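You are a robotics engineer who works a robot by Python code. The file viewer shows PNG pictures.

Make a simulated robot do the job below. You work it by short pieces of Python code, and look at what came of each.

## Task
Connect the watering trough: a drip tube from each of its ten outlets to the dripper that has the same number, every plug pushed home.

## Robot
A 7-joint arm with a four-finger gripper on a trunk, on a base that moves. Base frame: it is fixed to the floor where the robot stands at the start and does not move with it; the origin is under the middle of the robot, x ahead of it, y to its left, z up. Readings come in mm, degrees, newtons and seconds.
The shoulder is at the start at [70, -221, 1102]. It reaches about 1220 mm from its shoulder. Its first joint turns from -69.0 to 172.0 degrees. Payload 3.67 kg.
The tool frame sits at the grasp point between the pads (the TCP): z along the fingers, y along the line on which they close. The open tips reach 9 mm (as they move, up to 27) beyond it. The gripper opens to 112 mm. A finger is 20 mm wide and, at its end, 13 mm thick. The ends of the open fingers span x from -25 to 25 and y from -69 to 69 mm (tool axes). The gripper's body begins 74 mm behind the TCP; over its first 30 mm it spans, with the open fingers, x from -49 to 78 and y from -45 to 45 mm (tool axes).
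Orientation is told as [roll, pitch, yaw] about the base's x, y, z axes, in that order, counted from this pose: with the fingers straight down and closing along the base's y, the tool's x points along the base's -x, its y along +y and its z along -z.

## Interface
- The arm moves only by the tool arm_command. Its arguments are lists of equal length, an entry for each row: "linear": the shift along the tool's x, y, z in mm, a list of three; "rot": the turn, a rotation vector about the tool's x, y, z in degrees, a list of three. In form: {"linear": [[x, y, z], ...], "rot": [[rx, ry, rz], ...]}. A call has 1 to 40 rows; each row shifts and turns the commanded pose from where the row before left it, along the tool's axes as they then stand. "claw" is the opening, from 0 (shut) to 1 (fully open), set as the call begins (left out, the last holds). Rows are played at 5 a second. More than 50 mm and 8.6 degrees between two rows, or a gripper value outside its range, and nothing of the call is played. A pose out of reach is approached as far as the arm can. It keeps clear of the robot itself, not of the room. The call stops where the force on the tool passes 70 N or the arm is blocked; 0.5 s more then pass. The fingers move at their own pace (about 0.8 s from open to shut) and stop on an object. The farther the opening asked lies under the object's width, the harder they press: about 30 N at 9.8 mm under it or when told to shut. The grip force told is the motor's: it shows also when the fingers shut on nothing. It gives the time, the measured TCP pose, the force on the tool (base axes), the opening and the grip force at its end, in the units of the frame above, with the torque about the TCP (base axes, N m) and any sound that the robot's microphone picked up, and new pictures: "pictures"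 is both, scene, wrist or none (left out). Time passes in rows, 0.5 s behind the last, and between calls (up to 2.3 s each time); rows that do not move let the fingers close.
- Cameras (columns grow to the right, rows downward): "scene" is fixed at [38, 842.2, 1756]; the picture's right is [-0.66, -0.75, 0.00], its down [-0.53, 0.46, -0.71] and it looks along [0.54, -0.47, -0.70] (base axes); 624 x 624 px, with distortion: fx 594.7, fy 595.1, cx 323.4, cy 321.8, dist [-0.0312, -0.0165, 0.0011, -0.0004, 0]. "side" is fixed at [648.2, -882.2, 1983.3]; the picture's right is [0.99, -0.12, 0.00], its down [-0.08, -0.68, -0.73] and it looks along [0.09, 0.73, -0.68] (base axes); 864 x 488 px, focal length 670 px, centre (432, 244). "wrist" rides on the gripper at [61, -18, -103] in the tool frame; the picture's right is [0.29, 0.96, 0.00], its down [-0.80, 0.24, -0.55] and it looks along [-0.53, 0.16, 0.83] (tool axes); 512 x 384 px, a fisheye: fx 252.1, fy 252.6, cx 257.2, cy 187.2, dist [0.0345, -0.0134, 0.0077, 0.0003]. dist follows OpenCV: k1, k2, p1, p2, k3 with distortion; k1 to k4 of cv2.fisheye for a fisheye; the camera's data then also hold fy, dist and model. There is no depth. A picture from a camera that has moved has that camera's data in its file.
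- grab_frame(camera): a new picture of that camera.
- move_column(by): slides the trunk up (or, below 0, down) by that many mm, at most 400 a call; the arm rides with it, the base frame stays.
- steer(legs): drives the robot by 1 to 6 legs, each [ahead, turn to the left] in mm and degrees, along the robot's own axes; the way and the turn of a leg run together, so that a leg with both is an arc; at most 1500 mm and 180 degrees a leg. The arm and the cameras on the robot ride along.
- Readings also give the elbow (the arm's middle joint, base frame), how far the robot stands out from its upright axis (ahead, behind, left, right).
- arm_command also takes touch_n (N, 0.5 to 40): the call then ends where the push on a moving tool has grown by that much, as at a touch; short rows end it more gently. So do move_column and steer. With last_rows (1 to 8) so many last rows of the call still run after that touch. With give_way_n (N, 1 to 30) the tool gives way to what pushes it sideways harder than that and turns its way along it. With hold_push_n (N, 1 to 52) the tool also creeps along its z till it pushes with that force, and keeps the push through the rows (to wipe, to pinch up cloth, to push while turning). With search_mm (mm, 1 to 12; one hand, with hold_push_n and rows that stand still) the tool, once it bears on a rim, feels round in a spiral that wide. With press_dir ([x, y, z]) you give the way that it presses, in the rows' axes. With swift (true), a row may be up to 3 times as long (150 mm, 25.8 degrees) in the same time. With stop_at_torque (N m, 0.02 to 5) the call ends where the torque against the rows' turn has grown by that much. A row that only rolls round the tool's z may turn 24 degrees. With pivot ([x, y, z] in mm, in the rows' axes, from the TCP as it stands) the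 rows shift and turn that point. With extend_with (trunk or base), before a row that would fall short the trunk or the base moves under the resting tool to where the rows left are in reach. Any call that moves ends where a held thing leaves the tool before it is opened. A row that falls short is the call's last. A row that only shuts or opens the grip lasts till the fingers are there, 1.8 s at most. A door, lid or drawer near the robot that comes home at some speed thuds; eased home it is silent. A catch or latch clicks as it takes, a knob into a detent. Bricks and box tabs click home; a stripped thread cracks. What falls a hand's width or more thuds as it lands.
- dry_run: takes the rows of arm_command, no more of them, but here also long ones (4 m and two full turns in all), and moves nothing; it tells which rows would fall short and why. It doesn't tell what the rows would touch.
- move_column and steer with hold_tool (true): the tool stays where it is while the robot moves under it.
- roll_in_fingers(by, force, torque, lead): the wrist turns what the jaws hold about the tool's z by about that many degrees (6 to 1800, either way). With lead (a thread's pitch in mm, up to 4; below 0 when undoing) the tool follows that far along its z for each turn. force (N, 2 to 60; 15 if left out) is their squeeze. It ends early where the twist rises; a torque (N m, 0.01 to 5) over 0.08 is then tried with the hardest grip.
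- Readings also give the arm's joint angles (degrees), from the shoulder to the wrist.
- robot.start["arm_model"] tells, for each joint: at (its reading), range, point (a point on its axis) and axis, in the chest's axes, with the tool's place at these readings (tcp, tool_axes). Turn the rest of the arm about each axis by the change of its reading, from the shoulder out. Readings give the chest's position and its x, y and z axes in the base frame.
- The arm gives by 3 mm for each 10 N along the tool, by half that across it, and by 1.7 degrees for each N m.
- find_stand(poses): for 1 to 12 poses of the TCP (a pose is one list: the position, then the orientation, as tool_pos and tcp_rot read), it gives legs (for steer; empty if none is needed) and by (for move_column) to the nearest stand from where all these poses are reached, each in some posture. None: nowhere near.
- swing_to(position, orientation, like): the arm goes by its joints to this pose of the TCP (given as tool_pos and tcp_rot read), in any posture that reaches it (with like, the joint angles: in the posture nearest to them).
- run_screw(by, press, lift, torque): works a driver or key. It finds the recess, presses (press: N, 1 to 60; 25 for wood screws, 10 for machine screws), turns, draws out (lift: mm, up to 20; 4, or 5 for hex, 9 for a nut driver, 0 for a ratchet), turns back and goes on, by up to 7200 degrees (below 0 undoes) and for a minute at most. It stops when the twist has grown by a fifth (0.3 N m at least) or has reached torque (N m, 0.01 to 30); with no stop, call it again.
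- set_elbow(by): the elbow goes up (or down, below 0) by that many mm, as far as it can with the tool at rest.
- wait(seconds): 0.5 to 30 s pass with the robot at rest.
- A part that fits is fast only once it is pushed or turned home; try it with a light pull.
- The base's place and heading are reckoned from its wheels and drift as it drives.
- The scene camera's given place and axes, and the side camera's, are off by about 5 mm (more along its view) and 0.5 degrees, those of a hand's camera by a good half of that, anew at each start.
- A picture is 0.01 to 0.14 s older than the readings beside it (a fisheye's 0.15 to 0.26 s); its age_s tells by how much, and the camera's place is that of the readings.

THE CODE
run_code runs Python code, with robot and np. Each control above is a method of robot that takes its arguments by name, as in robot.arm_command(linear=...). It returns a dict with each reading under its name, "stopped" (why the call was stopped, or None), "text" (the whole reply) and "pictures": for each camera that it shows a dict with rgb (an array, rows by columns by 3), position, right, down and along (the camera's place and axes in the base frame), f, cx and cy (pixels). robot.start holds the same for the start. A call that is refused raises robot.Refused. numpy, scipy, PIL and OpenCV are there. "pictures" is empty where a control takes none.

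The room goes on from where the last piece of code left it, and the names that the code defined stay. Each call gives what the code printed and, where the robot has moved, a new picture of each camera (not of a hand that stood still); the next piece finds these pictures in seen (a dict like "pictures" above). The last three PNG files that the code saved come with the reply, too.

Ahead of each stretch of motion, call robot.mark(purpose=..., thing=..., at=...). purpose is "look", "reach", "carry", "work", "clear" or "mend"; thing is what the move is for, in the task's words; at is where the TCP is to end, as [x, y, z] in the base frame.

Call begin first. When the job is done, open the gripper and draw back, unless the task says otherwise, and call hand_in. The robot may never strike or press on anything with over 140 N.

Request:
begin()

```text
The code runs in /workdir/runs/start0.
t: 0.0
tool_pos: [292.6, 329.4, 1177.5]
tcp_rot: [0.1, 0.0, -0.1]
ft_force: [0.0, -0.5, -0.1]
ft_torque: [-0.01, -0.01, -0.01]
grip_width: 111.9
gripper_force: 0.0
joint angles: [123.1, -8.6, 104.5, 105.5, 123.8, 89.0, -62.0]
elbow: [490.3, -106.2, 1385.3]
trunk travel left (down, up): [-550.0, 290.0]
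robot x, y, heading: [-1.3, 0.1, -0.3]
stands out: [589.0, 280.0, 407.0, 300.0]
chest position: [0.1, 0.6, 1102.0]
chest axes: [[1.0, 0.0, -0.0001], [0.0, 1.0, 0.0], [0.0001, 0.0, 1.0]]
at 0 s; pictures: scene, wrist, side
```

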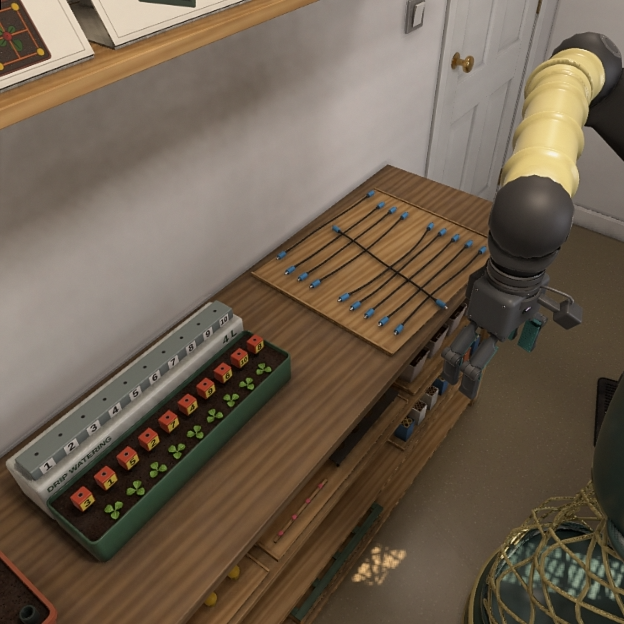

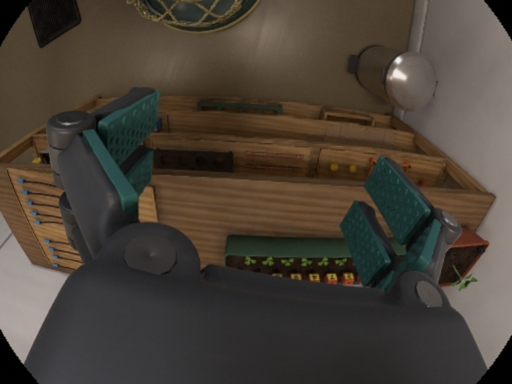

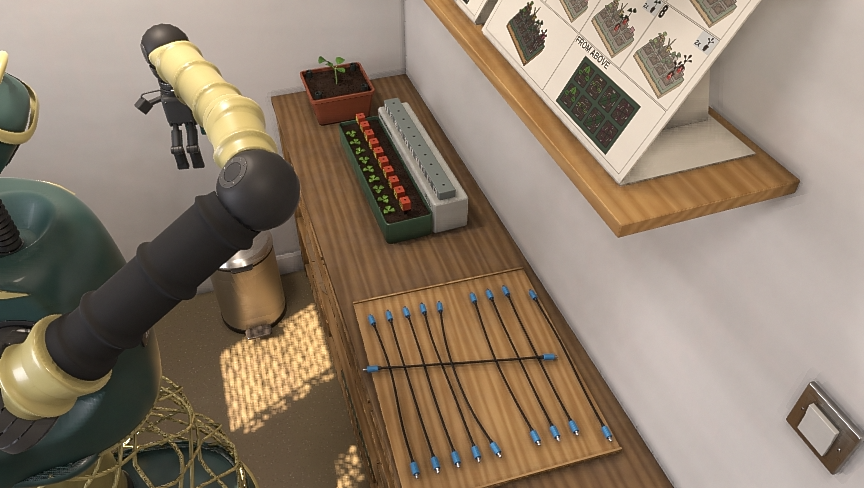

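```python
import cv2, numpy as np, json
from PIL import Image
print(robot.start.keys())
for k,v in robot.start.items():
    if k not in('pictures',): print(k, v)
P=robot.start['pictures']
for c in P:
    print(c,{k:v for k,v in P[c].items() if k!='rgb'})
    Image.fromarray(P[c]['rgb']).save(f'{c}0.png')
def crop(img,x0,y0,x1,y1,s,name):
    a=cv2.resize(img[y0:y1,x0:x1],None,fx=s,fy=s,interpolation=cv2.INTER_CUBIC)
    Image.fromarray(a).save(name)
crop(P['scene']['rgb'],0,280,310,580,4,'a.png')
crop(P['scene']['rgb'],240,170,510,370,5,'b.png')
crop(P['side']['rgb'],330,250,640,488,4,'c.png')
```

```text
dict_keys(['stopped', 'text', 't', 'tool_pos', 'tcp_rot', 'ft_force', 'ft_torque', 'grip_width', 'gripper_force', 'joint angles', 'elbow', 'trunk travel left (down, up)', 'robot x, y, heading', 'stands out', 'chest position', 'chest axes', 'pictures', 'arm_model'])
stopped None
text t: 0.0
tool_pos: [292.6, 329.4, 1177.5]
tcp_rot: [0.1, 0.0, -0.1]
ft_force: [0.0, -0.5, -0.1]
ft_torque: [-0.01, -0.01, -0.01]
grip_width: 111.9
gripper_force: 0.0
joint angles: [123.1, -8.6, 104.5, 105.5, 123.8, 89.0, -62.0]
elbow: [490.3, -106.2, 1385.3]
trunk travel left (down, up): [-550.0, 290.0]
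robot x, y, heading: [-1.3, 0.1, -0.3]
stands out: [589.0, 280.0, 407.0, 300.0]
chest position: [0.1, 0.6, 1102.0]
chest axes: [[1.0, 0.0, -0.0001], [0.0, 1.0, 0.0], [0.0001, 0.0, 1.0]]
t 0.0
tool_pos [292.6, 329.4, 1177.5]
tcp_rot [0.1, 0.0, -0.1]
ft_force [0.0, -0.5, -0.1]
ft_torque [-0.01, -0.01, -0.01]
grip_width 111.9
gripper_force 0.0
joint angles [123.1, -8.6, 104.5, 105.5, 123.8, 89.0, -62.0]
elbow [490.3, -106.2, 1385.3]
trunk travel left (down, up) [-550.0, 290.0]
robot x, y, heading [-1.3, 0.1, -0.3]
stands out [589.0, 280.0, 407.0, 300.0]
chest position [0.1, 0.6, 1102.0]
chest axes [[1.0, 0.0, -0.0001], [0.0, 1.0, 0.0], [0.0001, 0.0, 1.0]]
arm_model {'at': [123.14, -8.57, 104.53, 105.49, 123.79, 88.97, -61.98], 'range': [[-66.0, 170.0], [-23.0, 147.0], [-147.0, 147.0], [2.0, 144.0], [-164.0, 164.0], [-115.0, 115.0], [-172.0, 172.0]], 'point': [[69.8, -136.1, 0.1], [69.8, -221.5, 0.1], [199.0, -198.2, 84.5], [490.9, -109.0, 286.1], [445.4, 41.2, 303.6], [292.1, 329.3, 297.7], [292.1, 329.3, 242.7]], 'axis': [[0.0, -1.0, 0.0], [0.5469, 0.0, -0.8372], [0.8279, 0.149, 0.5408], [-0.4981, -0.248, 0.8309], [-0.4697, 0.8826, -0.0181], [-0.8828, -0.4698, -0.0002], [0.0002, 0.0, -1.0]], 'slides': [False, False, False, False, False, False, False], 'tcp': [292.1, 329.3, 76.2], 'tool_axes': [[-1.0, 0.0, -0.0002], [0.0, 1.0, 0.0], [0.0002, 0.0, -1.0]]}
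scene {'position': array([  38. ,  842.2, 1756. ]), 'right': array([-0.6567, -0.7541,  0.    ]), 'down': array([-0.5284,  0.4602, -0.7134]), 'along': array([ 0.538 , -0.4685, -0.7008]), 'f': 594.7, 'cx': 323.4, 'cy': 321.8, 'fy': 595.1, 'dist': array([-0.0312, -0.0165,  0.0011, -0.0004,  0.    ]), 'model': 'radial', 'age_s': 0.06}
wrist {'position': array([ 232.1,  311.3, 1280.8]), 'right': array([-2.867e-01,  9.580e-01, -1.000e-04]), 'down': array([0.7978, 0.2388, 0.5536]), 'along': array([ 0.5304,  0.1586, -0.8327]), 'f': 252.1, 'cx': 257.2, 'cy': 187.2, 'fy': 252.6, 'dist': array([ 0.0345, -0.0134,  0.0077,  0.0003]), 'model': 'fisheye', 'age_s': 0.193}
side {'position': array([ 648.2, -882.2, 1983.3]), 'right': array([ 0.9929, -0.1189,  0.    ]), 'down': array([-0.081 , -0.6769, -0.7316]), 'along': array([ 0.087 ,  0.7265, -0.6817]), 'f': 670.4, 'cx': 432.0, 'cy': 244.0, 'age_s': 0.069}
at 0 s; pictures: a.png, b.png, c.png
```

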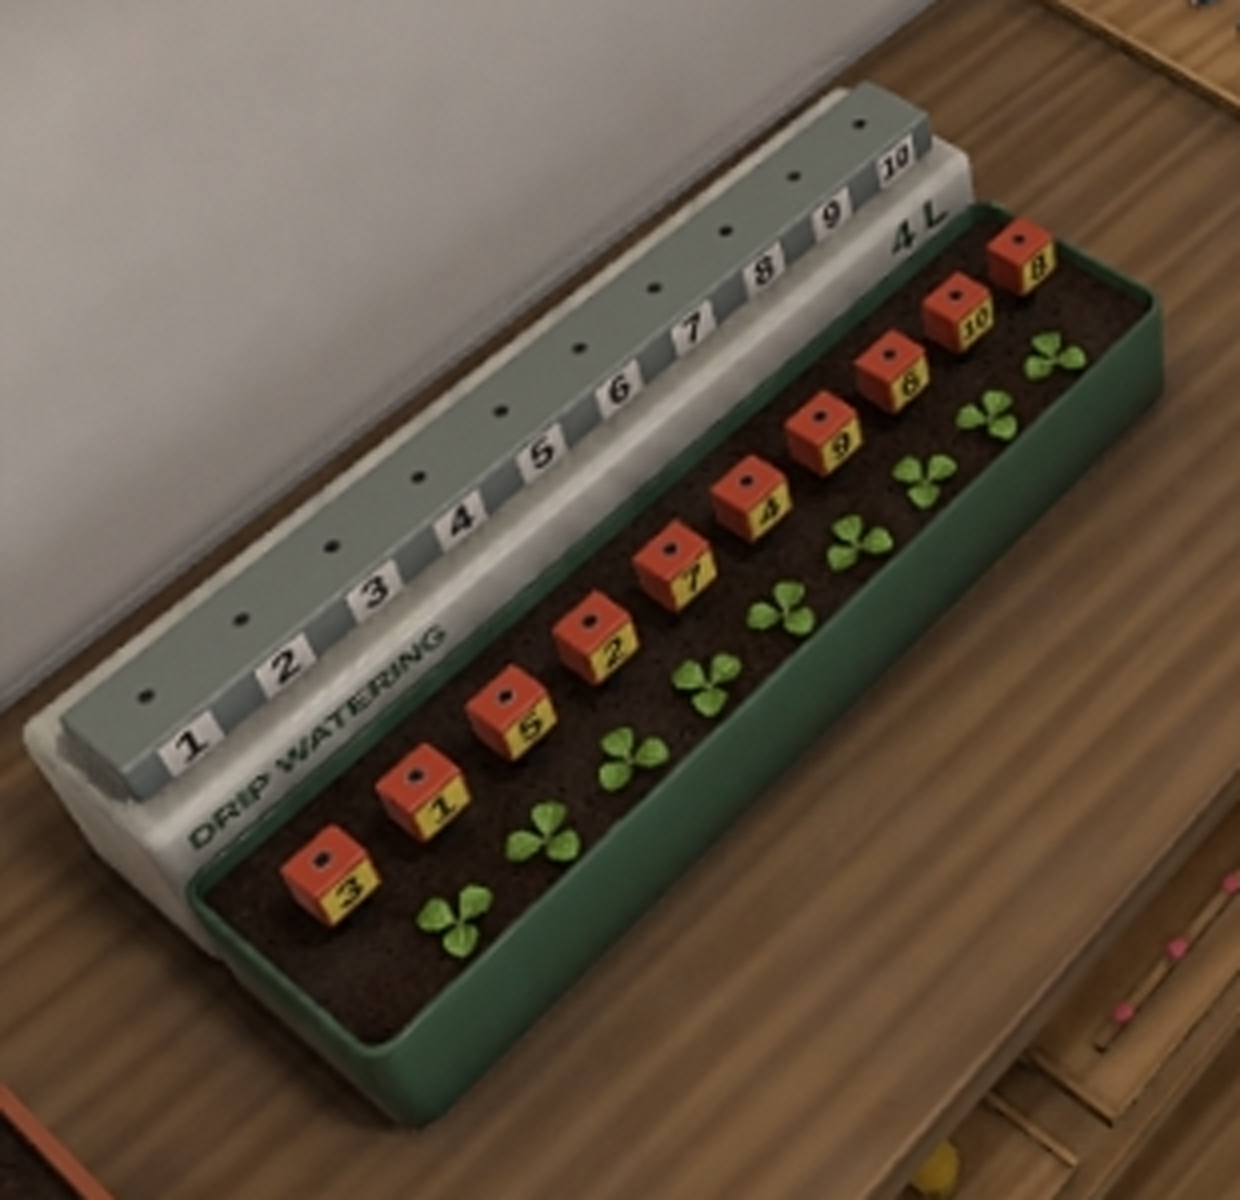

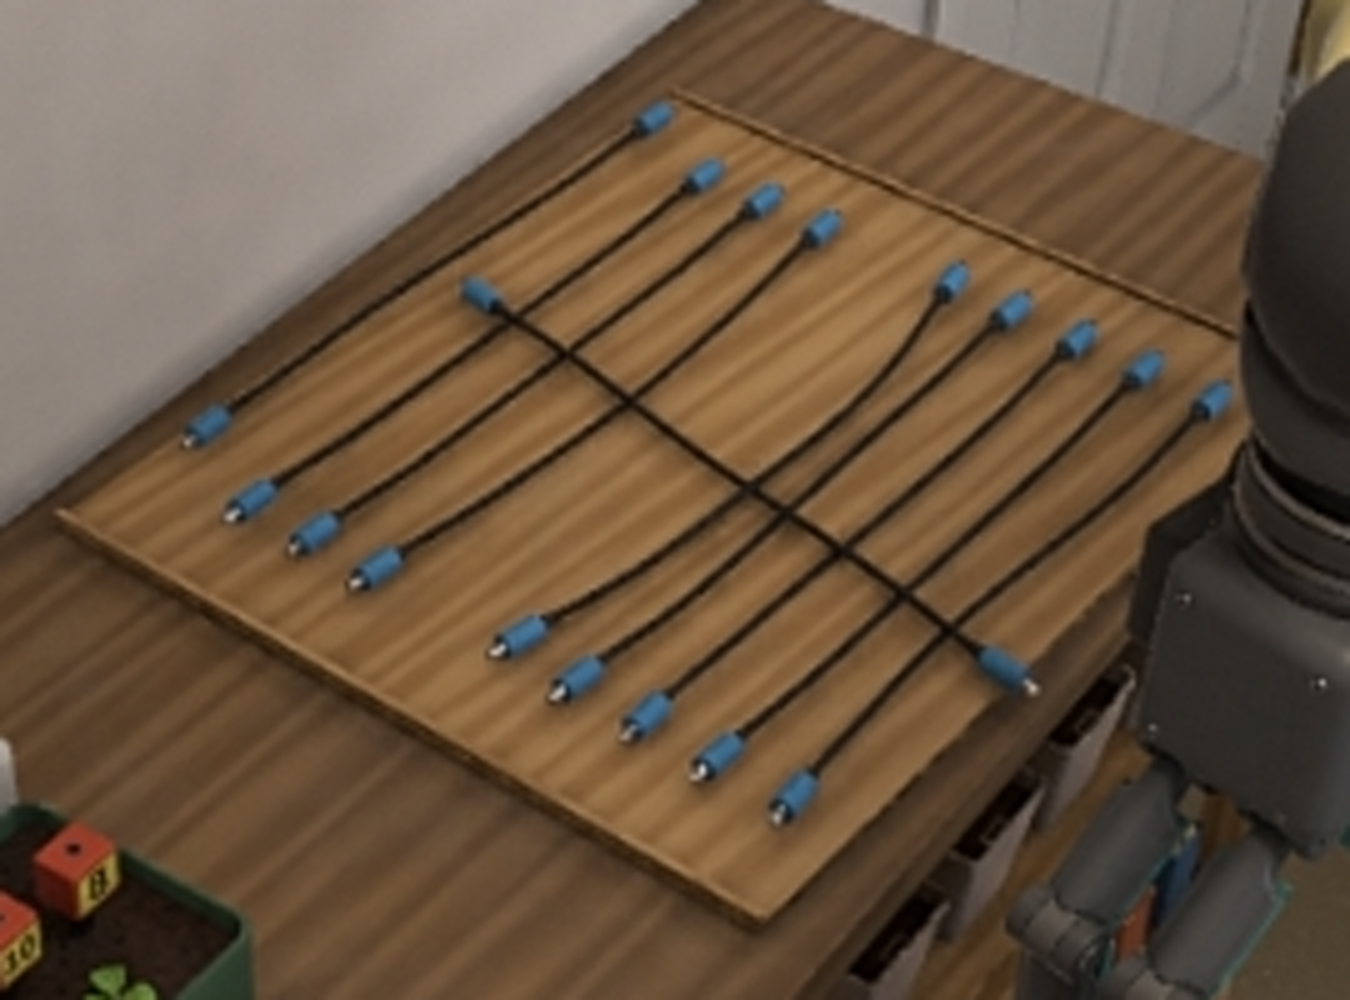

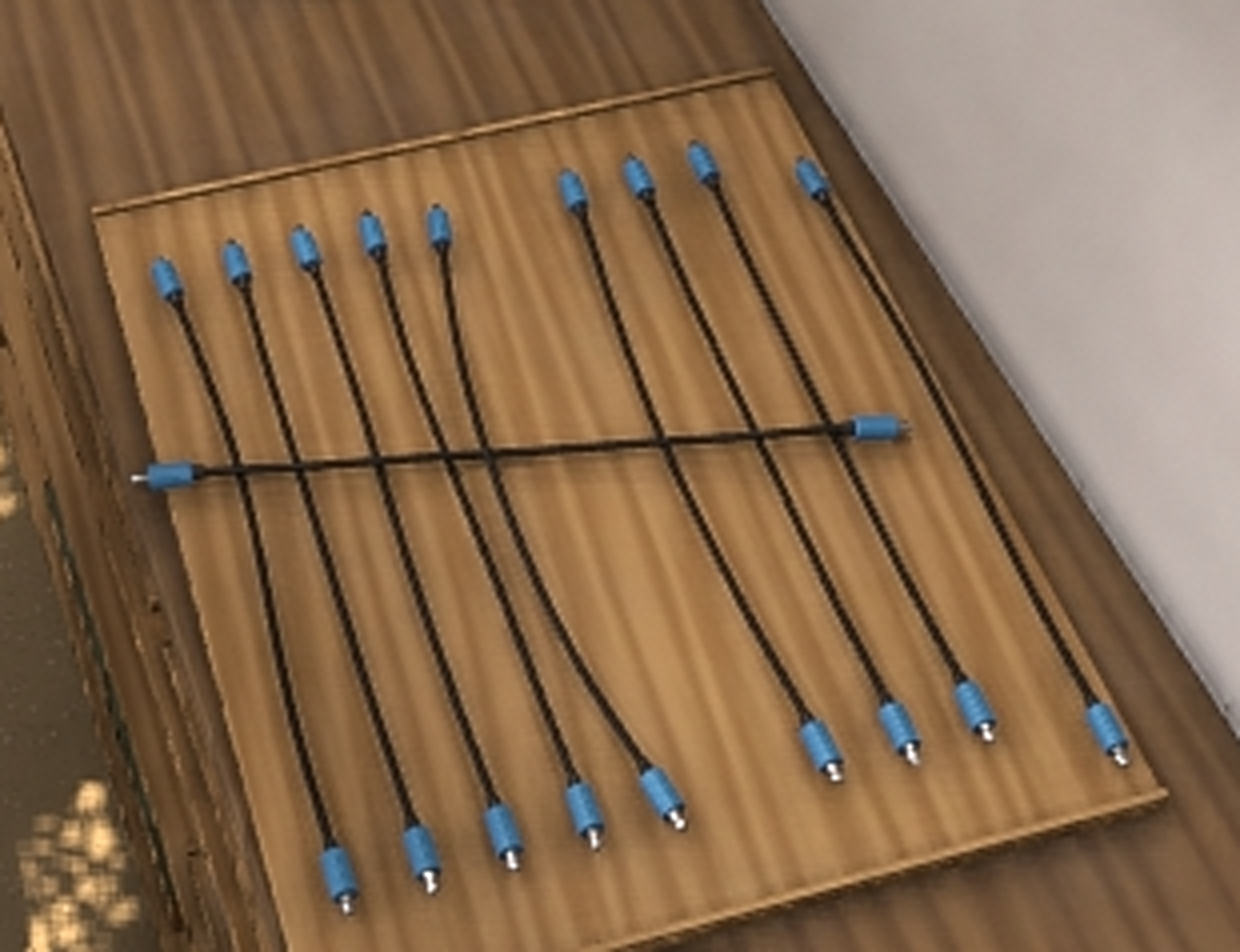

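```python
crop(P['side']['rgb'],330,85,480,250,7,'a.png')
crop(P['scene']['rgb'],160,290,300,440,8,'b.png')
crop(P['side']['rgb'],480,0,780,200,4,'c.png')
def proj(cam,X):
    X=np.atleast_2d(np.array(X,float))-cam['position']
    x=X@cam['right'];y=X@cam['down'];z=X@cam['along']
    m=cam.get('model');fy=cam.get('fy',cam['f'])
    if m=='fisheye':
        r=np.hypot(x,y);th=np.arctan2(r,z);k=cam['dist']
        td=th*(1+k[0]*th**2+k[1]*th**4+k[2]*th**6+k[3]*th**8)
        s=td/np.maximum(r,1e-9);u=x*s;v=y*s
    else:
        u=x/z;v=y/z
        if m=='radial':
            k1,k2,p1,p2,k3=cam['dist'];r2=u*u+v*v;d=1+k1*r2+k2*r2**2+k3*r2**3
            u,v=u*d+2*p1*u*v+p2*(r2+2*u*u),v*d+p1*(r2+2*v*v)+2*p2*u*v
    return np.stack([cam['f']*u+cam['cx'],fy*v+cam['cy']],-1).squeeze()
def ray(cam,uv):
    m=cam.get('model');fy=cam.get('fy',cam['f'])
    a=(uv[0]-cam['cx'])/cam['f'];b=(uv[1]-cam['cy'])/fy
    if m=='fisheye':
        td=np.hypot(a,b);th=td;k=cam['dist']
        for i in range(30): th=td/(1+k[0]*th**2+k[1]*th**4+k[2]*th**6+k[3]*th**8)
        d=np.array([np.sin(th)*a/max(td,1e-9),np.sin(th)*b/max(td,1e-9),np.cos(th)])
    else:
        u,v=a,b
        if m=='radial':
            k1,k2,p1,p2,k3=cam['dist']
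            for i in range(30):
                r2=u*u+v*v;dd=1+k1*r2+k2*r2**2+k3*r2**3
                u,v=(a-2*p1*u*v-p2*(r2+2*u*u))/dd,(b-p1*(r2+2*v*v)-2*p2*u*v)/dd
        d=np.array([u,v,1.])
    w=d[0]*cam['right']+d[1]*cam['down']+d[2]*cam['along']
    return w/np.linalg.norm(w)
def tri(obs):
    A=np.zeros((3,3));b=np.zeros(3)
    for c,uv in obs:
        d=ray(c,uv);M=np.eye(3)-np.outer(d,d);A+=M;b+=M@c['position']
    X=np.linalg.solve(A,b)
    return X,[float(np.linalg.norm(np.cross(X-c['position'],ray(c,uv)))) for c,uv in obs]
def onz(c,uv,z):
    d=ray(c,uv);return c['position']+d*(z-c['position'][2])/d[2]
np.set_printoptions(precision=1,suppress=True,linewidth=160)
from scipy import ndimage as ndi
def blobs(img,kind='blue',amin=6):
    h=cv2.cvtColor(img,cv2.COLOR_RGB2HSV)
    if kind=='blue': m=(h[...,0]>92)&(h[...,0]<112)&(h[...,1]>90)&(h[...,2]>50)
    l,n=ndi.label(m);o=[]
    for i in range(1,n+1):
        ys,xs=np.nonzero(l==i)
        if len(xs)>=amin:o.append((xs.mean(),ys.mean(),len(xs)))
    return np.array(o)
print(blobs(P['scene']['rgb']));print(blobs(P['side']['rgb']))
```

```text
[[370.3 193.4  14. ]
 [380.5 204.8  13. ]
 [392.1 209.8  17. ]
 [404.1 214.9  17. ]
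 [430.2 225.7  15. ]
 [335.7 228.6  15. ]
 [442.1 231.8  17. ]
 [455.3 237.5  19. ]
 [468.9 243.1  18. ]
 [482.2 249.5  17. ]
 [281.7 254.4  24. ]
 [290.5 269.2  25. ]
 [302.7 276.1  26. ]
 [315.3 283.   26. ]
 [344.5 296.5  32. ]
 [439.8 303.2  30. ]
 [355.7 304.9  30. ]
 [369.3 312.3  29. ]
 [384.1 320.3  28. ]
 [399.  328.2  33. ]
 [475.6 344.1  17. ]
 [443.9 385.5  23. ]
 [408.8 430.4  27. ]]
[[505.3 290.4  29. ]
 [489.1 294.   28. ]
 [532.5 294.5  31. ]
 [472.8 297.3  29. ]
 [439.4 306.4  26. ]
 [422.5 308.3  30. ]
 [405.9 312.1  30. ]
 [388.6 315.3  27. ]
 [371.1 319.5  31. ]
 [548.  356.6  42. ]
 [372.4 368.6  48. ]
 [572.9 426.2  55. ]
 [554.2 431.2  56. ]
 [605.9 431.4  57. ]
 [534.5 435.6  57. ]
 [494.6 447.7  59. ]
 [475.4 451.6  61. ]
 [455.1 456.9  60. ]
 [434.7 461.8  59. ]
 [414.  467.6  62. ]]
at 0 s; pictures: a.png, b.png, c.png
```

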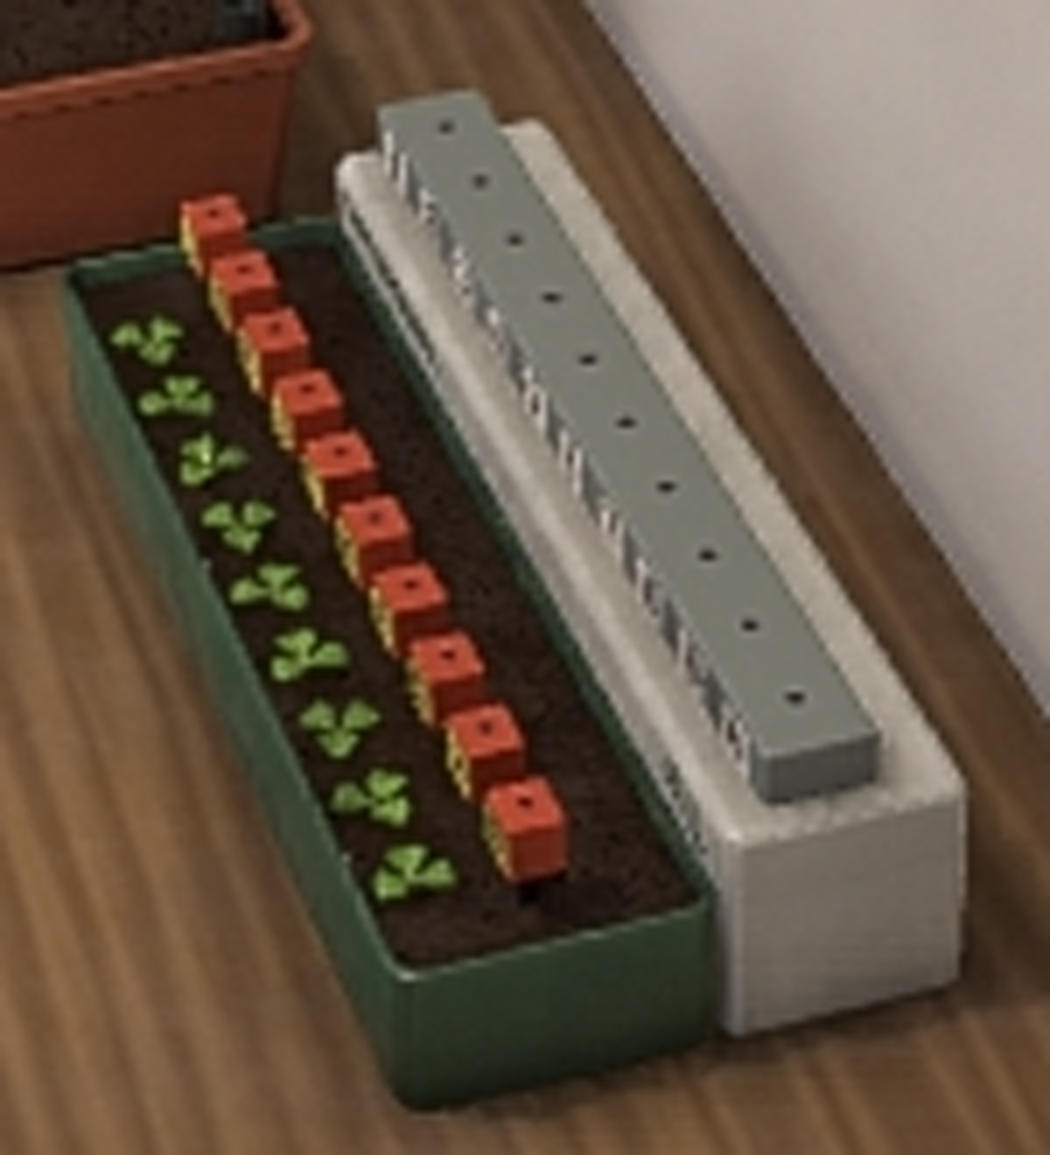

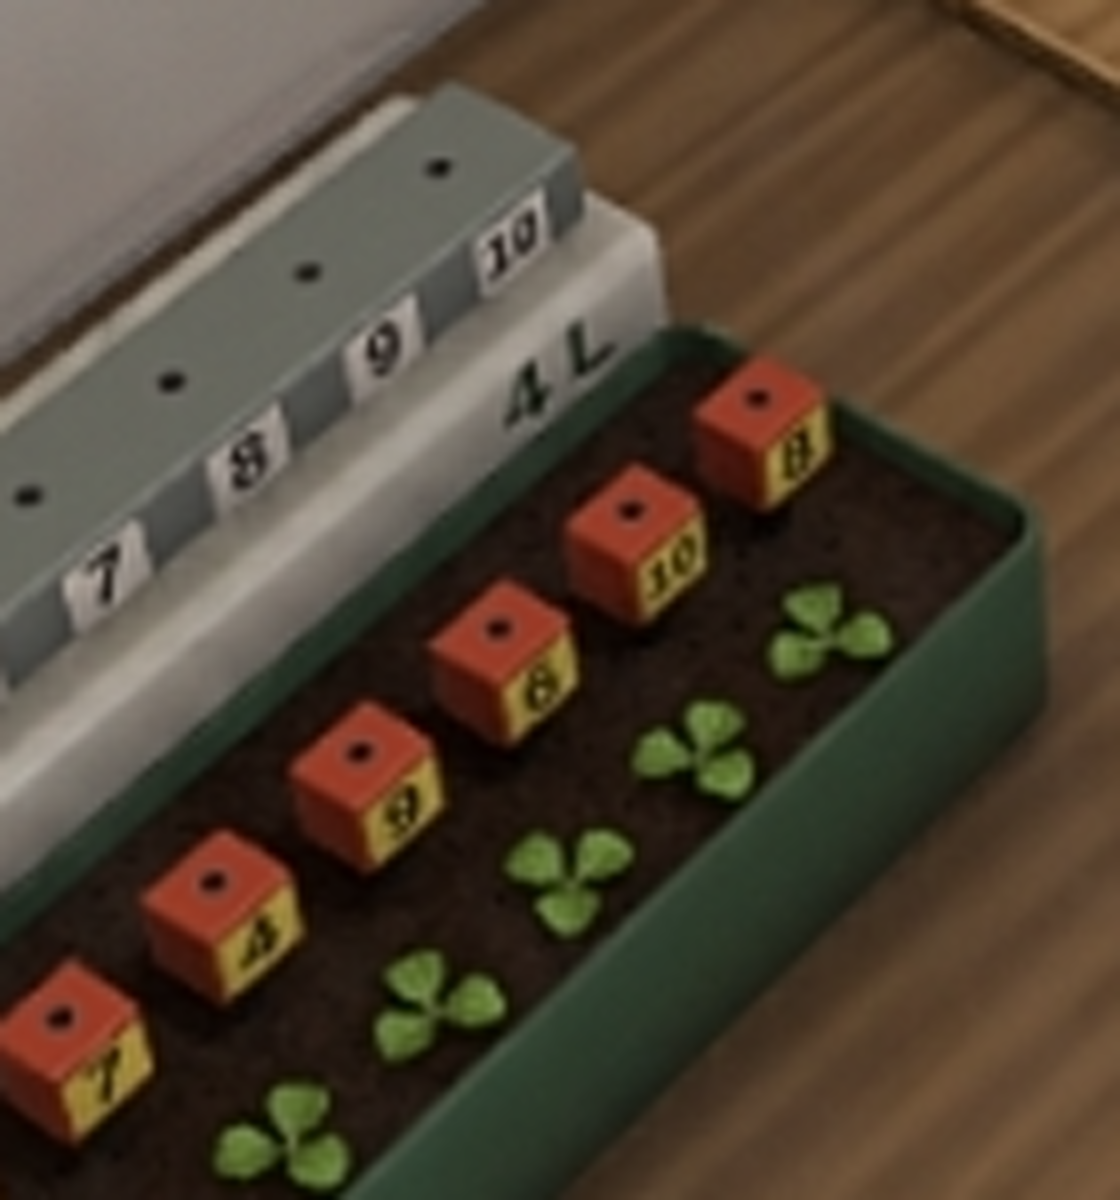

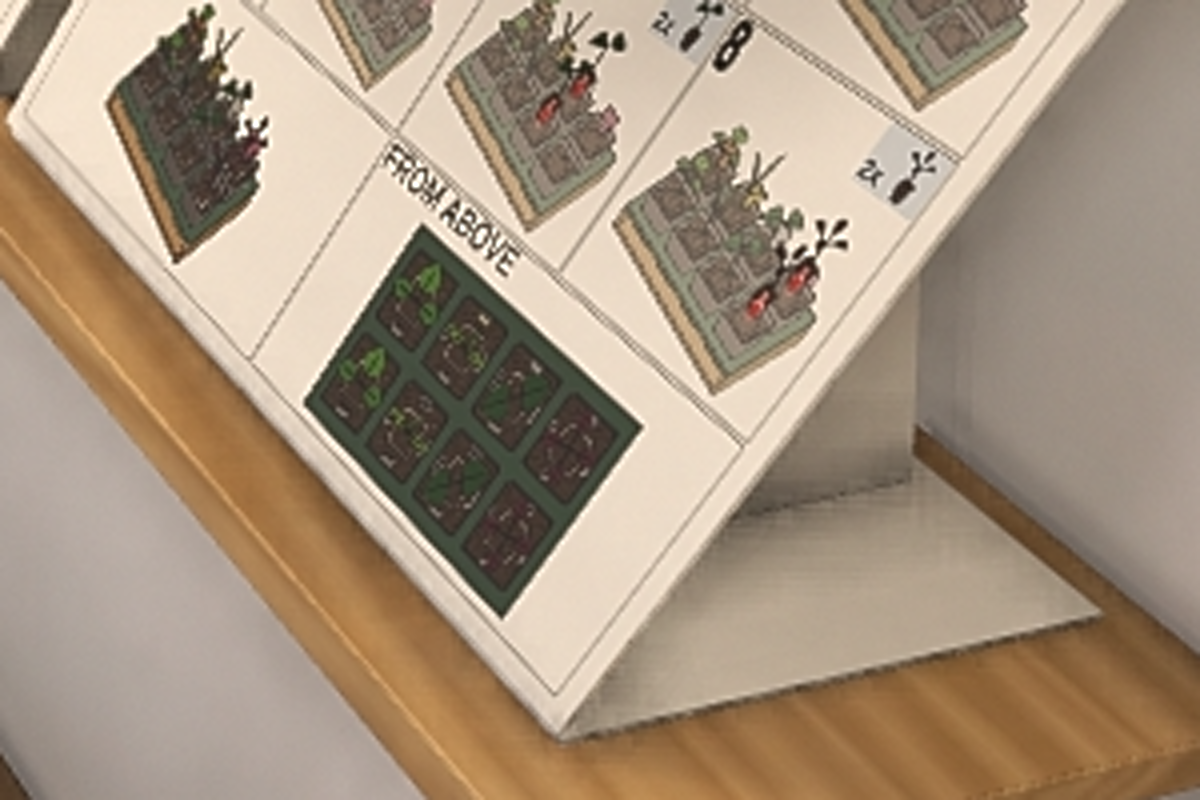

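```python
SC,SD=P['scene'],P['side']
def darkc(img,uv,r=2.6,ch=0):
    g=img[...,ch].astype(float) if ch is not None else img.astype(float).mean(-1)
    u,v=uv
    for it in range(4):
        ys,xs=np.mgrid[int(v)-6:int(v)+8,int(u)-6:int(u)+8]
        d=np.hypot(xs-u,ys-v);p=g[ys,xs]
        bg=np.median(p[(d>r-0.3)&(d<r+0.8)])
        w=np.clip(bg*0.92-p,0,None)*(d<r)
        u,v=(w*xs).sum()/w.sum(),(w*ys).sum()/w.sum()
    return np.array([u,v])
def un(p,x0,y0,s): return (x0+(p[0]+.5)/s-.5,y0+(p[1]+.5)/s-.5)
o_sc=[(146,695),(241,619),(332,546),(418,477),(501,411),(579,348),(654,288),(726,231),(794,176),(859,124)]
d_sc=[(322,860),(416,776),(505,696),(590,621),(670,549),(746,481),(819,416),(889,355),(955,295),(1018,239)]
o_sd=[(446,126),(480,181),(515,238),(551,297),(588,359),(626,422),(666,486),(707,555),(750,625),(795,697)]
d_sd=[(213,213),(243,270),(274,328),(307,389),(340,452),(375,517),(410,585),(447,655),(486,727),(526,803)]
o_sc=[darkc(SC['rgb'],un(p,0,280,4)) for p in o_sc];d_sc=[darkc(SC['rgb'],un(p,0,280,4)) for p in d_sc]
o_sd=[darkc(SD['rgb'],un(p,330,85,7),2.0) for p in o_sd];d_sd=[darkc(SD['rgb'],un(p,330,85,7),2.0) for p in d_sd]
O0=[];D0=[]
for a,b in zip(o_sc,o_sd): X,e=tri([(SC,a),(SD,b)]);O0.append(X);print('O',X,e)
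for a,b in zip(d_sc,d_sd): X,e=tri([(SC,a),(SD,b)]);D0.append(X);print('D',X,e)
O0=np.array(O0);D0=np.array(D0)
bs=blobs(SC['rgb']);bd=blobs(SD['rgb'])
pairs=[(19,8),(18,7),(17,6),(16,5),(14,4),(13,3),(12,1),(11,0),(10,2),(9,19),(8,18),(7,17),(6,16),(4,15),(3,14),(2,12),(1,11),(0,13),(5,9),(15,10)]
PL0=[]
for i,j in pairs:
    X,e=tri([(SC,bs[i,:2]),(SD,bd[j,:2])]);PL0.append(X);print(X,e)
PL0=np.array(PL0)
# tray corners
for a,b in [((762,915),(95,212)),((58,513),(772,72)),((672,90),(1165,792))]:
    print('tray',tri([(SC,un(a,240,170,5)),(SD,un(b,330,250,4))]))
print('table corner',tri([(SC,(387,165))]*1+[(SC,(387,165.1))]) if 0 else '')
```

```text
O [739.5 844.5 942.6] [1.2123527509991292, 1.21235275099929]
O [749.9 799.7 942.9] [1.5260126875139977, 1.5260126875141042]
O [760.4 754.7 942.4] [1.440712673617958, 1.4407126736178177]
O [770.8 709.9 942.5] [1.8582099675673371, 1.8582099675672628]
O [781.1 665.  942.2] [1.6977352709516034, 1.697735270951449]
O [791.4 620.1 942.2] [1.862329767857989, 1.8623297678585238]
O [801.8 575.4 942.4] [2.18402073527216, 2.184020735272073]
O [812.3 530.5 942.1] [2.2392189846951642, 2.239218984695086]
O [822.4 485.9 942.1] [2.2081848087015077, 2.208184808701573]
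O [833.1 441.  941.9] [2.503871176796627, 2.5038711767964865]
D [639.4 821.5 922.5] [1.2178261075474215, 1.2178261075474]
D [649.9 776.6 922.7] [1.5490003052483412, 1.5490003052485435]
D [660.1 731.6 922.8] [1.5788478386990163, 1.578847838698847]
D [670.6 686.9 922.7] [1.8925499523915452, 1.8925499523914056]
D [681.  642.  922.7] [1.9795160697739127, 1.979516069774003]
D [691.5 597.2 922.2] [1.9958367944903663, 1.9958367944903856]
D [701.8 552.4 922.2] [2.2437588884693827, 2.2437588884690696]
D [712.4 507.5 922.1] [2.3405107960212743, 2.3405107960211113]
D [722.6 462.7 922.1] [2.303367344738553, 2.30336734473832]
D [732.9 418.1 921.8] [2.4912535931296254, 2.4912535931297053]
[626.9 112.6 831.5] [3.056707021946597, 3.056707021946523]
[666.4 119.6 831.6] [3.517660718763806, 3.5176607187640427]
[706.7 125.6 830.7] [3.0398093948586875, 3.0398093948587808]
[745.1 132.  830.9] [3.3889782372528856, 3.388978237252783]
[783.5 132.3 831.3] [3.9865437868183777, 3.9865437868181846]
[864.6 151.7 830.8] [3.587088944764365, 3.5870889447640177]
[904.1 157.8 830.5] [3.506282191002838, 3.5062821910023327]
[943.7 163.9 830.8] [3.717931816740858, 3.717931816740807]
[1004.1  143.7  830.5] [3.607668645888696, 3.607668645888824]
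[ 686.3 -255.5  828.7] [3.7129466440943286, 3.712946644093947]
[ 725.5 -249.5  829.9] [4.227949719100575, 4.227949719100601]
[ 765.1 -243.2  828.7] [4.046465416230191, 4.04646541623013]
[ 804.8 -236.9  828.4] [4.231751299085954, 4.231751299086009]
[ 842.9 -233.2  828.8] [3.754733484009656, 3.754733484009814]
[ 923.8 -217.4  829.1] [4.059929116352003, 4.059929116352047]
[ 964.1 -212.   827.8] [4.201027799388719, 4.201027799388746]
[1003.3 -205.6  827.6] [4.364523870185204, 4.364523870184658]
[1063.6 -224.7  827.8] [4.458644400489731, 4.458644400489397]
[997.7 -34.1 828.6] [2.5970804887415864, 2.597080488741716]
[622.9 -20.  828.4] [2.4829269157308653, 2.4829269157306104]
tray (array([588.9, 172.8, 826.6]), [2.9380354010179532, 2.938035401017951])
tray (array([1002.9,  239.2,  825. ]), [3.008926600488613, 3.0089266004883743])
tray (array([1083. , -259.4,  823.7]), [4.154640582012384, 4.154640582011991])
table corner
at 0 s; pictures: none, as the robot has not moved
```

```python
crop(P['wrist']['rgb'],0,60,512,320,3,'a.png')
crop(P['side']['rgb'],120,10,240,180,7,'b.png')
crop(P['scene']['rgb'],420,230,600,410,6,'c.png')
zt=815
for n,c,uv in [('tbl far-left front',SD,(271,96)),('tbl far-left back',SD,(405,74)),('front edge',SD,(390,485)),('back edge',SD,(672,487)),('back edge',SD,(520,248)),
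               ('tbl right back',SC,(387,165)),('back',SC,(240,275)),('back',SC,(0,462)),('front',SC,(158,622)),('front',SC,(400,372))]:
    print(n,onz(c,uv,zt))
for n,a,b in [('trough front right rim',un((1157,296),0,280,4),un((402,975),330,85,7)),('trough front right bottom',un((1163,388),0,280,4),un((410,1108),330,85,7)),
              ('trough front left rim',un((372,1050),0,280,4),un((68,270),330,85,7)),
              ('bar right front top',un((572,150),160,290,8),un((757,755),330,85,7)),('bar right back top',un((450,85),160,290,8),un((877,733),330,85,7)),
              ('bar right front bot',un((585,212),160,290,8),un((760,803),330,85,7)),
              ('tank right front top',un((655,235),160,290,8),un((730,838),330,85,7)),
              ('bar left front top',un((130,772),0,280,4),un((378,103),330,85,7)),('bar left back top',un((62,715),0,280,4),un((478,90),330,85,7)),
              ('tank left back top',un((25,725),0,280,4),un((540,120),330,85,7)),
              ('drip10 right front top',un((827,390),160,290,8),un((503,828),330,85,7)),('drip10 right back top',un((765,355),160,290,8),un((567,815),330,85,7)),
              ('drip10 right front bot',un((833,448),160,290,8),un((505,885),330,85,7)),
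              ('plant9',un((830,637),160,290,8),un((412,872),330,85,7)),
              ]:
    print(n,tri([(SC,a),(SD,b)]))
```

```text
tbl far-left front [ 348.2 1149.2  815. ]
tbl far-left back [ 807.3 1243.8  815. ]
front edge [ 642.9 -275.5  815. ]
back edge [1157.9 -341.1  815. ]
back edge [1017.5  321.5  815. ]
tbl right back [1153.8 -390.9  815. ]
back [1018.6  259.9  815. ]
back [874.1 903.  815. ]
front [438.7 822.8 815. ]
front [543.4 190.7 815. ]
trough front right rim (array([684.7, 371.5, 886.3]), [1.6538738165876605, 1.6538738165876468])
trough front right bottom (array([683.6, 373.2, 819.6]), [2.9316054746288858, 2.9316054746287867])
trough front left rim (array([576.2, 841.4, 887. ]), [0.9930877928303203, 0.9930877928305863])
bar right front top (array([816.2, 411.7, 941.2]), [1.685781181885065, 1.6857811818851813])
bar right back top (array([859.8, 420.3, 939.3]), [2.6821278784422122, 2.6821278784426466])
bar right front bot (array([816.8, 410.8, 919.3]), [2.3952524488005493, 2.3952524488005627])
tank right front top (array([804.2, 399.3, 913.4]), [2.896786187490375, 2.8967861874905476])
bar left front top (array([711.1, 863.7, 943.3]), [2.823851911640769, 2.8238519116404492])
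bar left back top (array([755. , 874.2, 941.1]), [1.7691213474493006, 1.769121347449296])
tank left back top (array([782.2, 888.7, 916. ]), [1.6676824854547558, 1.6676824854547558])
drip10 right front top (array([723.8, 403.9, 922.4]), [2.610343474723229, 2.6103434747233263])
drip10 right back top (array([745.8, 408. , 921.6]), [4.118770674929259, 4.118770674929139])
drip10 right front bot (array([724.7, 402.2, 898.6]), [1.208795639657564, 1.2087956396577098])
plant9 (array([691. , 432.1, 881.4]), [3.365722239346973, 3.365722239346975])
at 0 s; pictures: a.png, b.png, c.png
```

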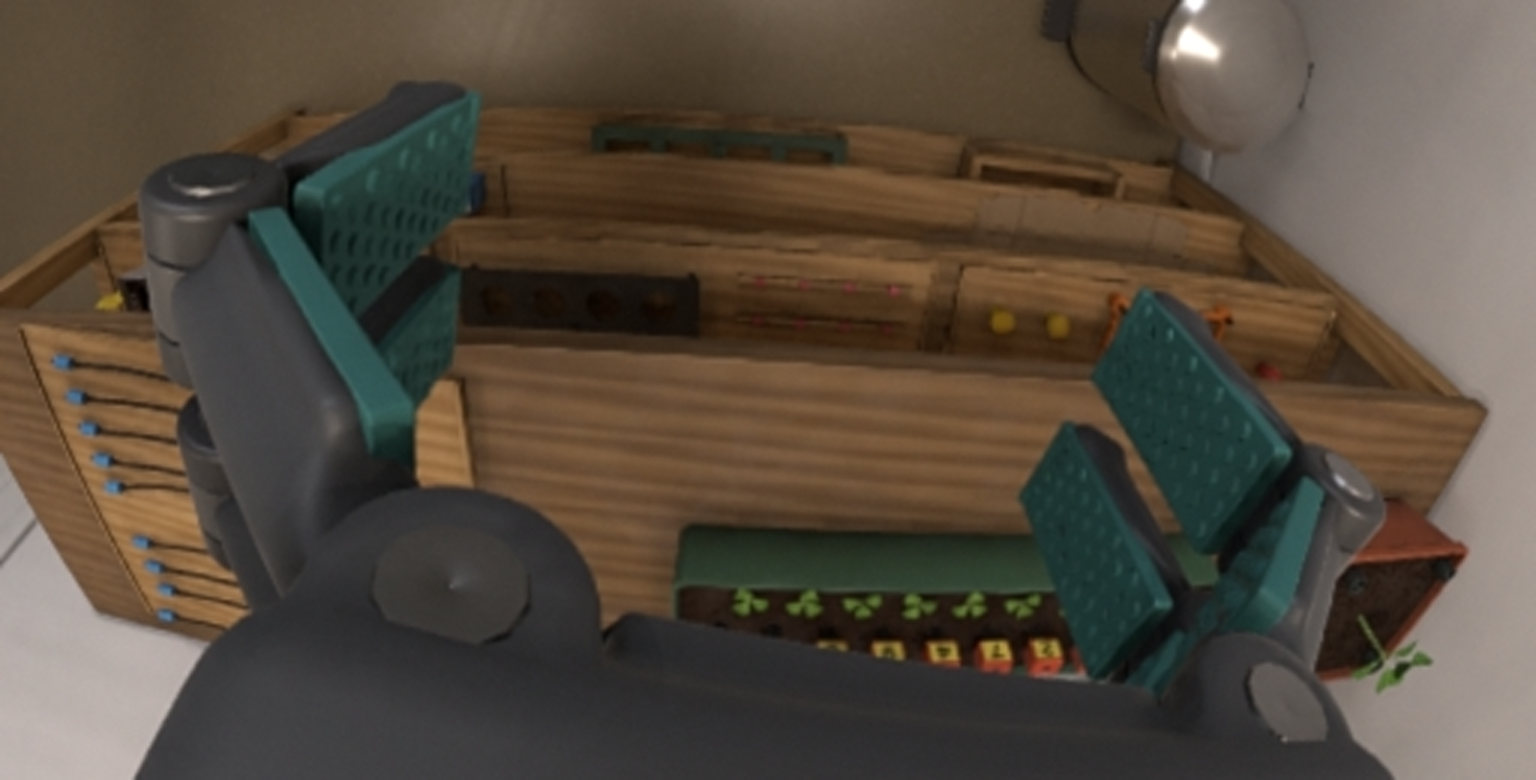

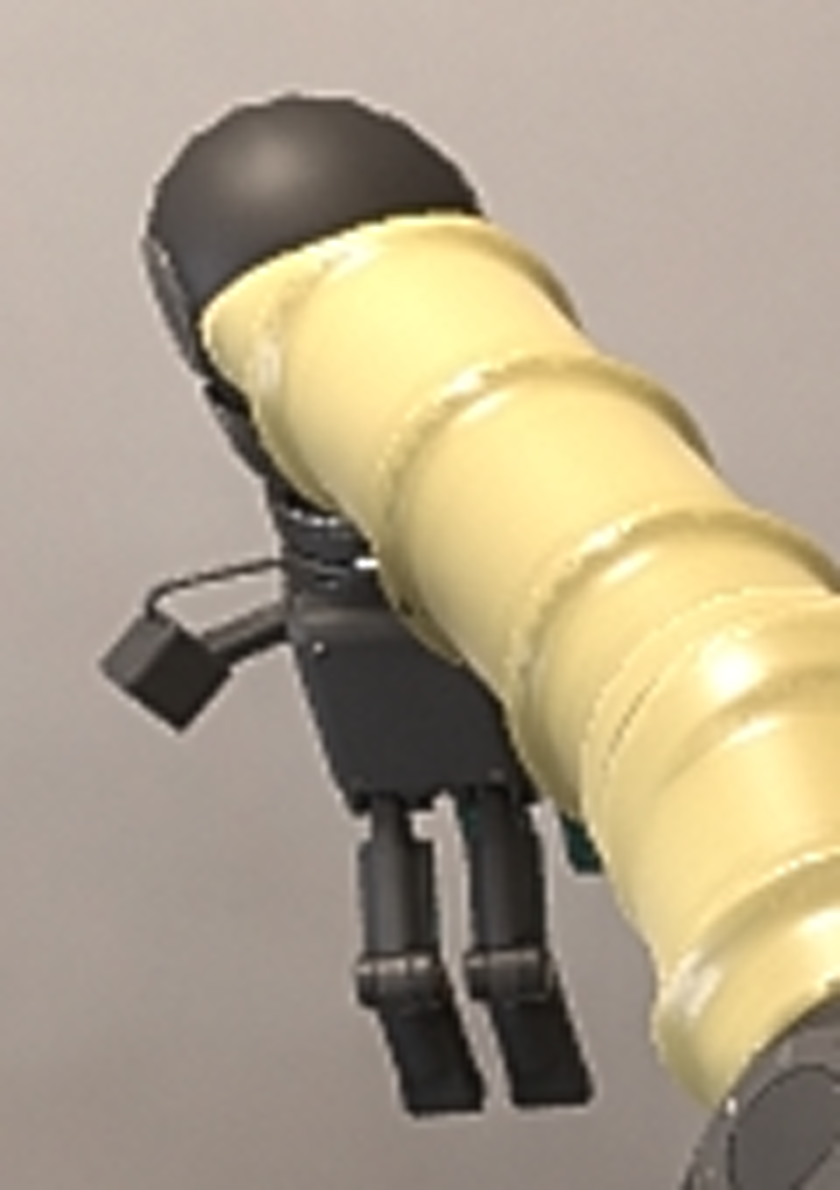

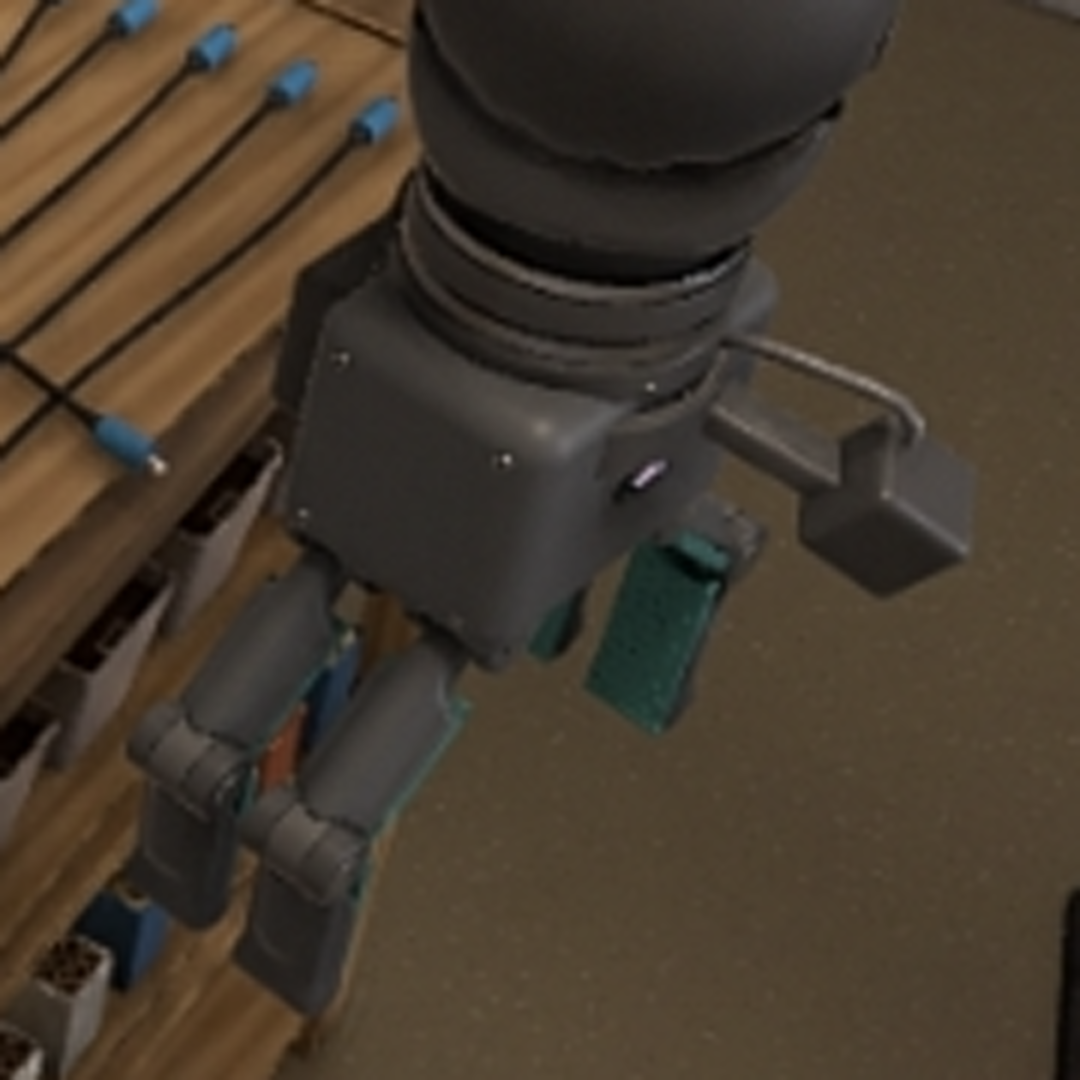

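```python
from scipy.spatial.transform import Rotation as Rot
R0=np.diag([-1.,1,-1])
def rpy2R(r): return Rot.from_euler('xyz',r,degrees=True).as_matrix()@R0
def R2rpy(R): return Rot.from_matrix(R@R0.T).as_euler('xyz',degrees=True)
st=robot.start
Rt=rpy2R(st['tcp_rot']);pt=np.array(st['tool_pos'])
W=P['wrist']
def camtool(W,pt,Rt):
    c=dict(W);c['position']=Rt.T@(W['position']-pt)
    for k in('right','down','along'):c[k]=Rt.T@W[k]
    return c
WT=camtool(W,pt,Rt);print(WT['position'],WT['right']*100,WT['down']*100,WT['along']*100)
def onplane(c,uv,n,d):
    r=ray(c,uv);n=np.array(n,float);return c['position']+r*(d-n@c['position'])/(n@r)
for n,p,y in [('R near tip +x',(1143,292),56),('R near tip -x',(1093,377),56),('R near base +x',(1283,452),56),('R near base -x',(1207,553),56),
              ('R far tip +x',(1067,424),56),('R far tip -x',(1021,497),56),('R far base +x',(1163,605),56),('R far base -x',(1100,678),56),
              ('L near tip +x',(480,92),-56),('L near tip -x',(470,207),-56),('L near base +x',(322,190),-56),('L far tip +x',(459,268),-56),('L far tip -x',(453,357),-56)]:
    print(n,onplane(WT,un(p,0,60,3),[0,1,0],y))
def t2w(p): return pt+Rt@np.array(p,float)
def w2t(p): return Rt.T@(np.array(p)-pt)
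for n,a,b in [('cam corner',un((885,597),420,230,6),un((180,732),120,10,7)),('cam corner2',un((970,550),420,230,6),un((100,665),120,10,7))]:
    X,e=tri([(SC,a),(SD,b)]);print(n,w2t(X),e)
# overlay of boxes
def overlay(cam,img,segs,x0,y0,x1,y1,s,name,col=(255,0,0)):
    a=cv2.resize(img[y0:y1,x0:x1],None,fx=s,fy=s,interpolation=cv2.INTER_CUBIC).copy()
    for A,B in segs:
        pts=proj(cam,np.linspace(A,B,8))
        pts=((pts-[x0,y0]+.5)*s-.5)
        cv2.polylines(a,[(pts*16).astype(np.int32)],False,col,1,cv2.LINE_AA,4)
    Image.fromarray(a).save(name)
def box(lo,hi,f=lambda p:p):
    import itertools
    c=list(itertools.product(*zip(lo,hi)));o=[]
    for i in range(8):
        for j in range(i):
            if sum(a!=b for a,b in zip(c[i],c[j]))==1:o.append((f(c[i]),f(c[j])))
    return o
segs=box((-30,-45,-130),(30,45,-74),t2w)+box((5,56,-25),(25,69,9),t2w)+box((-25,-69,-25),(-5,-56,9),t2w)+box((5,-69,-25),(25,-56,9),t2w)
overlay(SC,SC['rgb'],segs,420,230,600,410,6,'c.png')
overlay(SD,SD['rgb'],segs,120,10,240,180,7,'b.png')
```

```text
[  60.5  -18.  -103.3] [28.8 95.7  0.2] [-79.7  24.1 -55.3] [-53.   15.8  83.3]
R near tip +x [28.6 56.   2.2]
R near tip -x [10.5 56.   2.7]
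R near base +x [ 29.9  56.  -42.2]
R near base -x [ 12.5  56.  -42.4]
R far tip +x [ 0.2 56.   2.1]
R far tip -x [-18.3  56.    2.3]
R far base +x [  2.   56.  -42.4]
R far base -x [-14.8  56.  -42.8]
L near tip +x [ 26.2 -56.   11.9]
L near tip -x [  4.9 -56.   14.9]
L near base +x [ 27.4 -56.  -36.9]
L far tip +x [ -5.9 -56.   12.2]
L far tip -x [-25.5 -56.   12.8]
cam corner [ 72.7 -14.7 -93.7] [3.9001601149168144, 3.900160114916941]
cam corner2 [  86.3  -13.7 -116.1] [2.1079419220640463, 2.1079419220640174]
at 0 s; pictures: c.png, b.png
```

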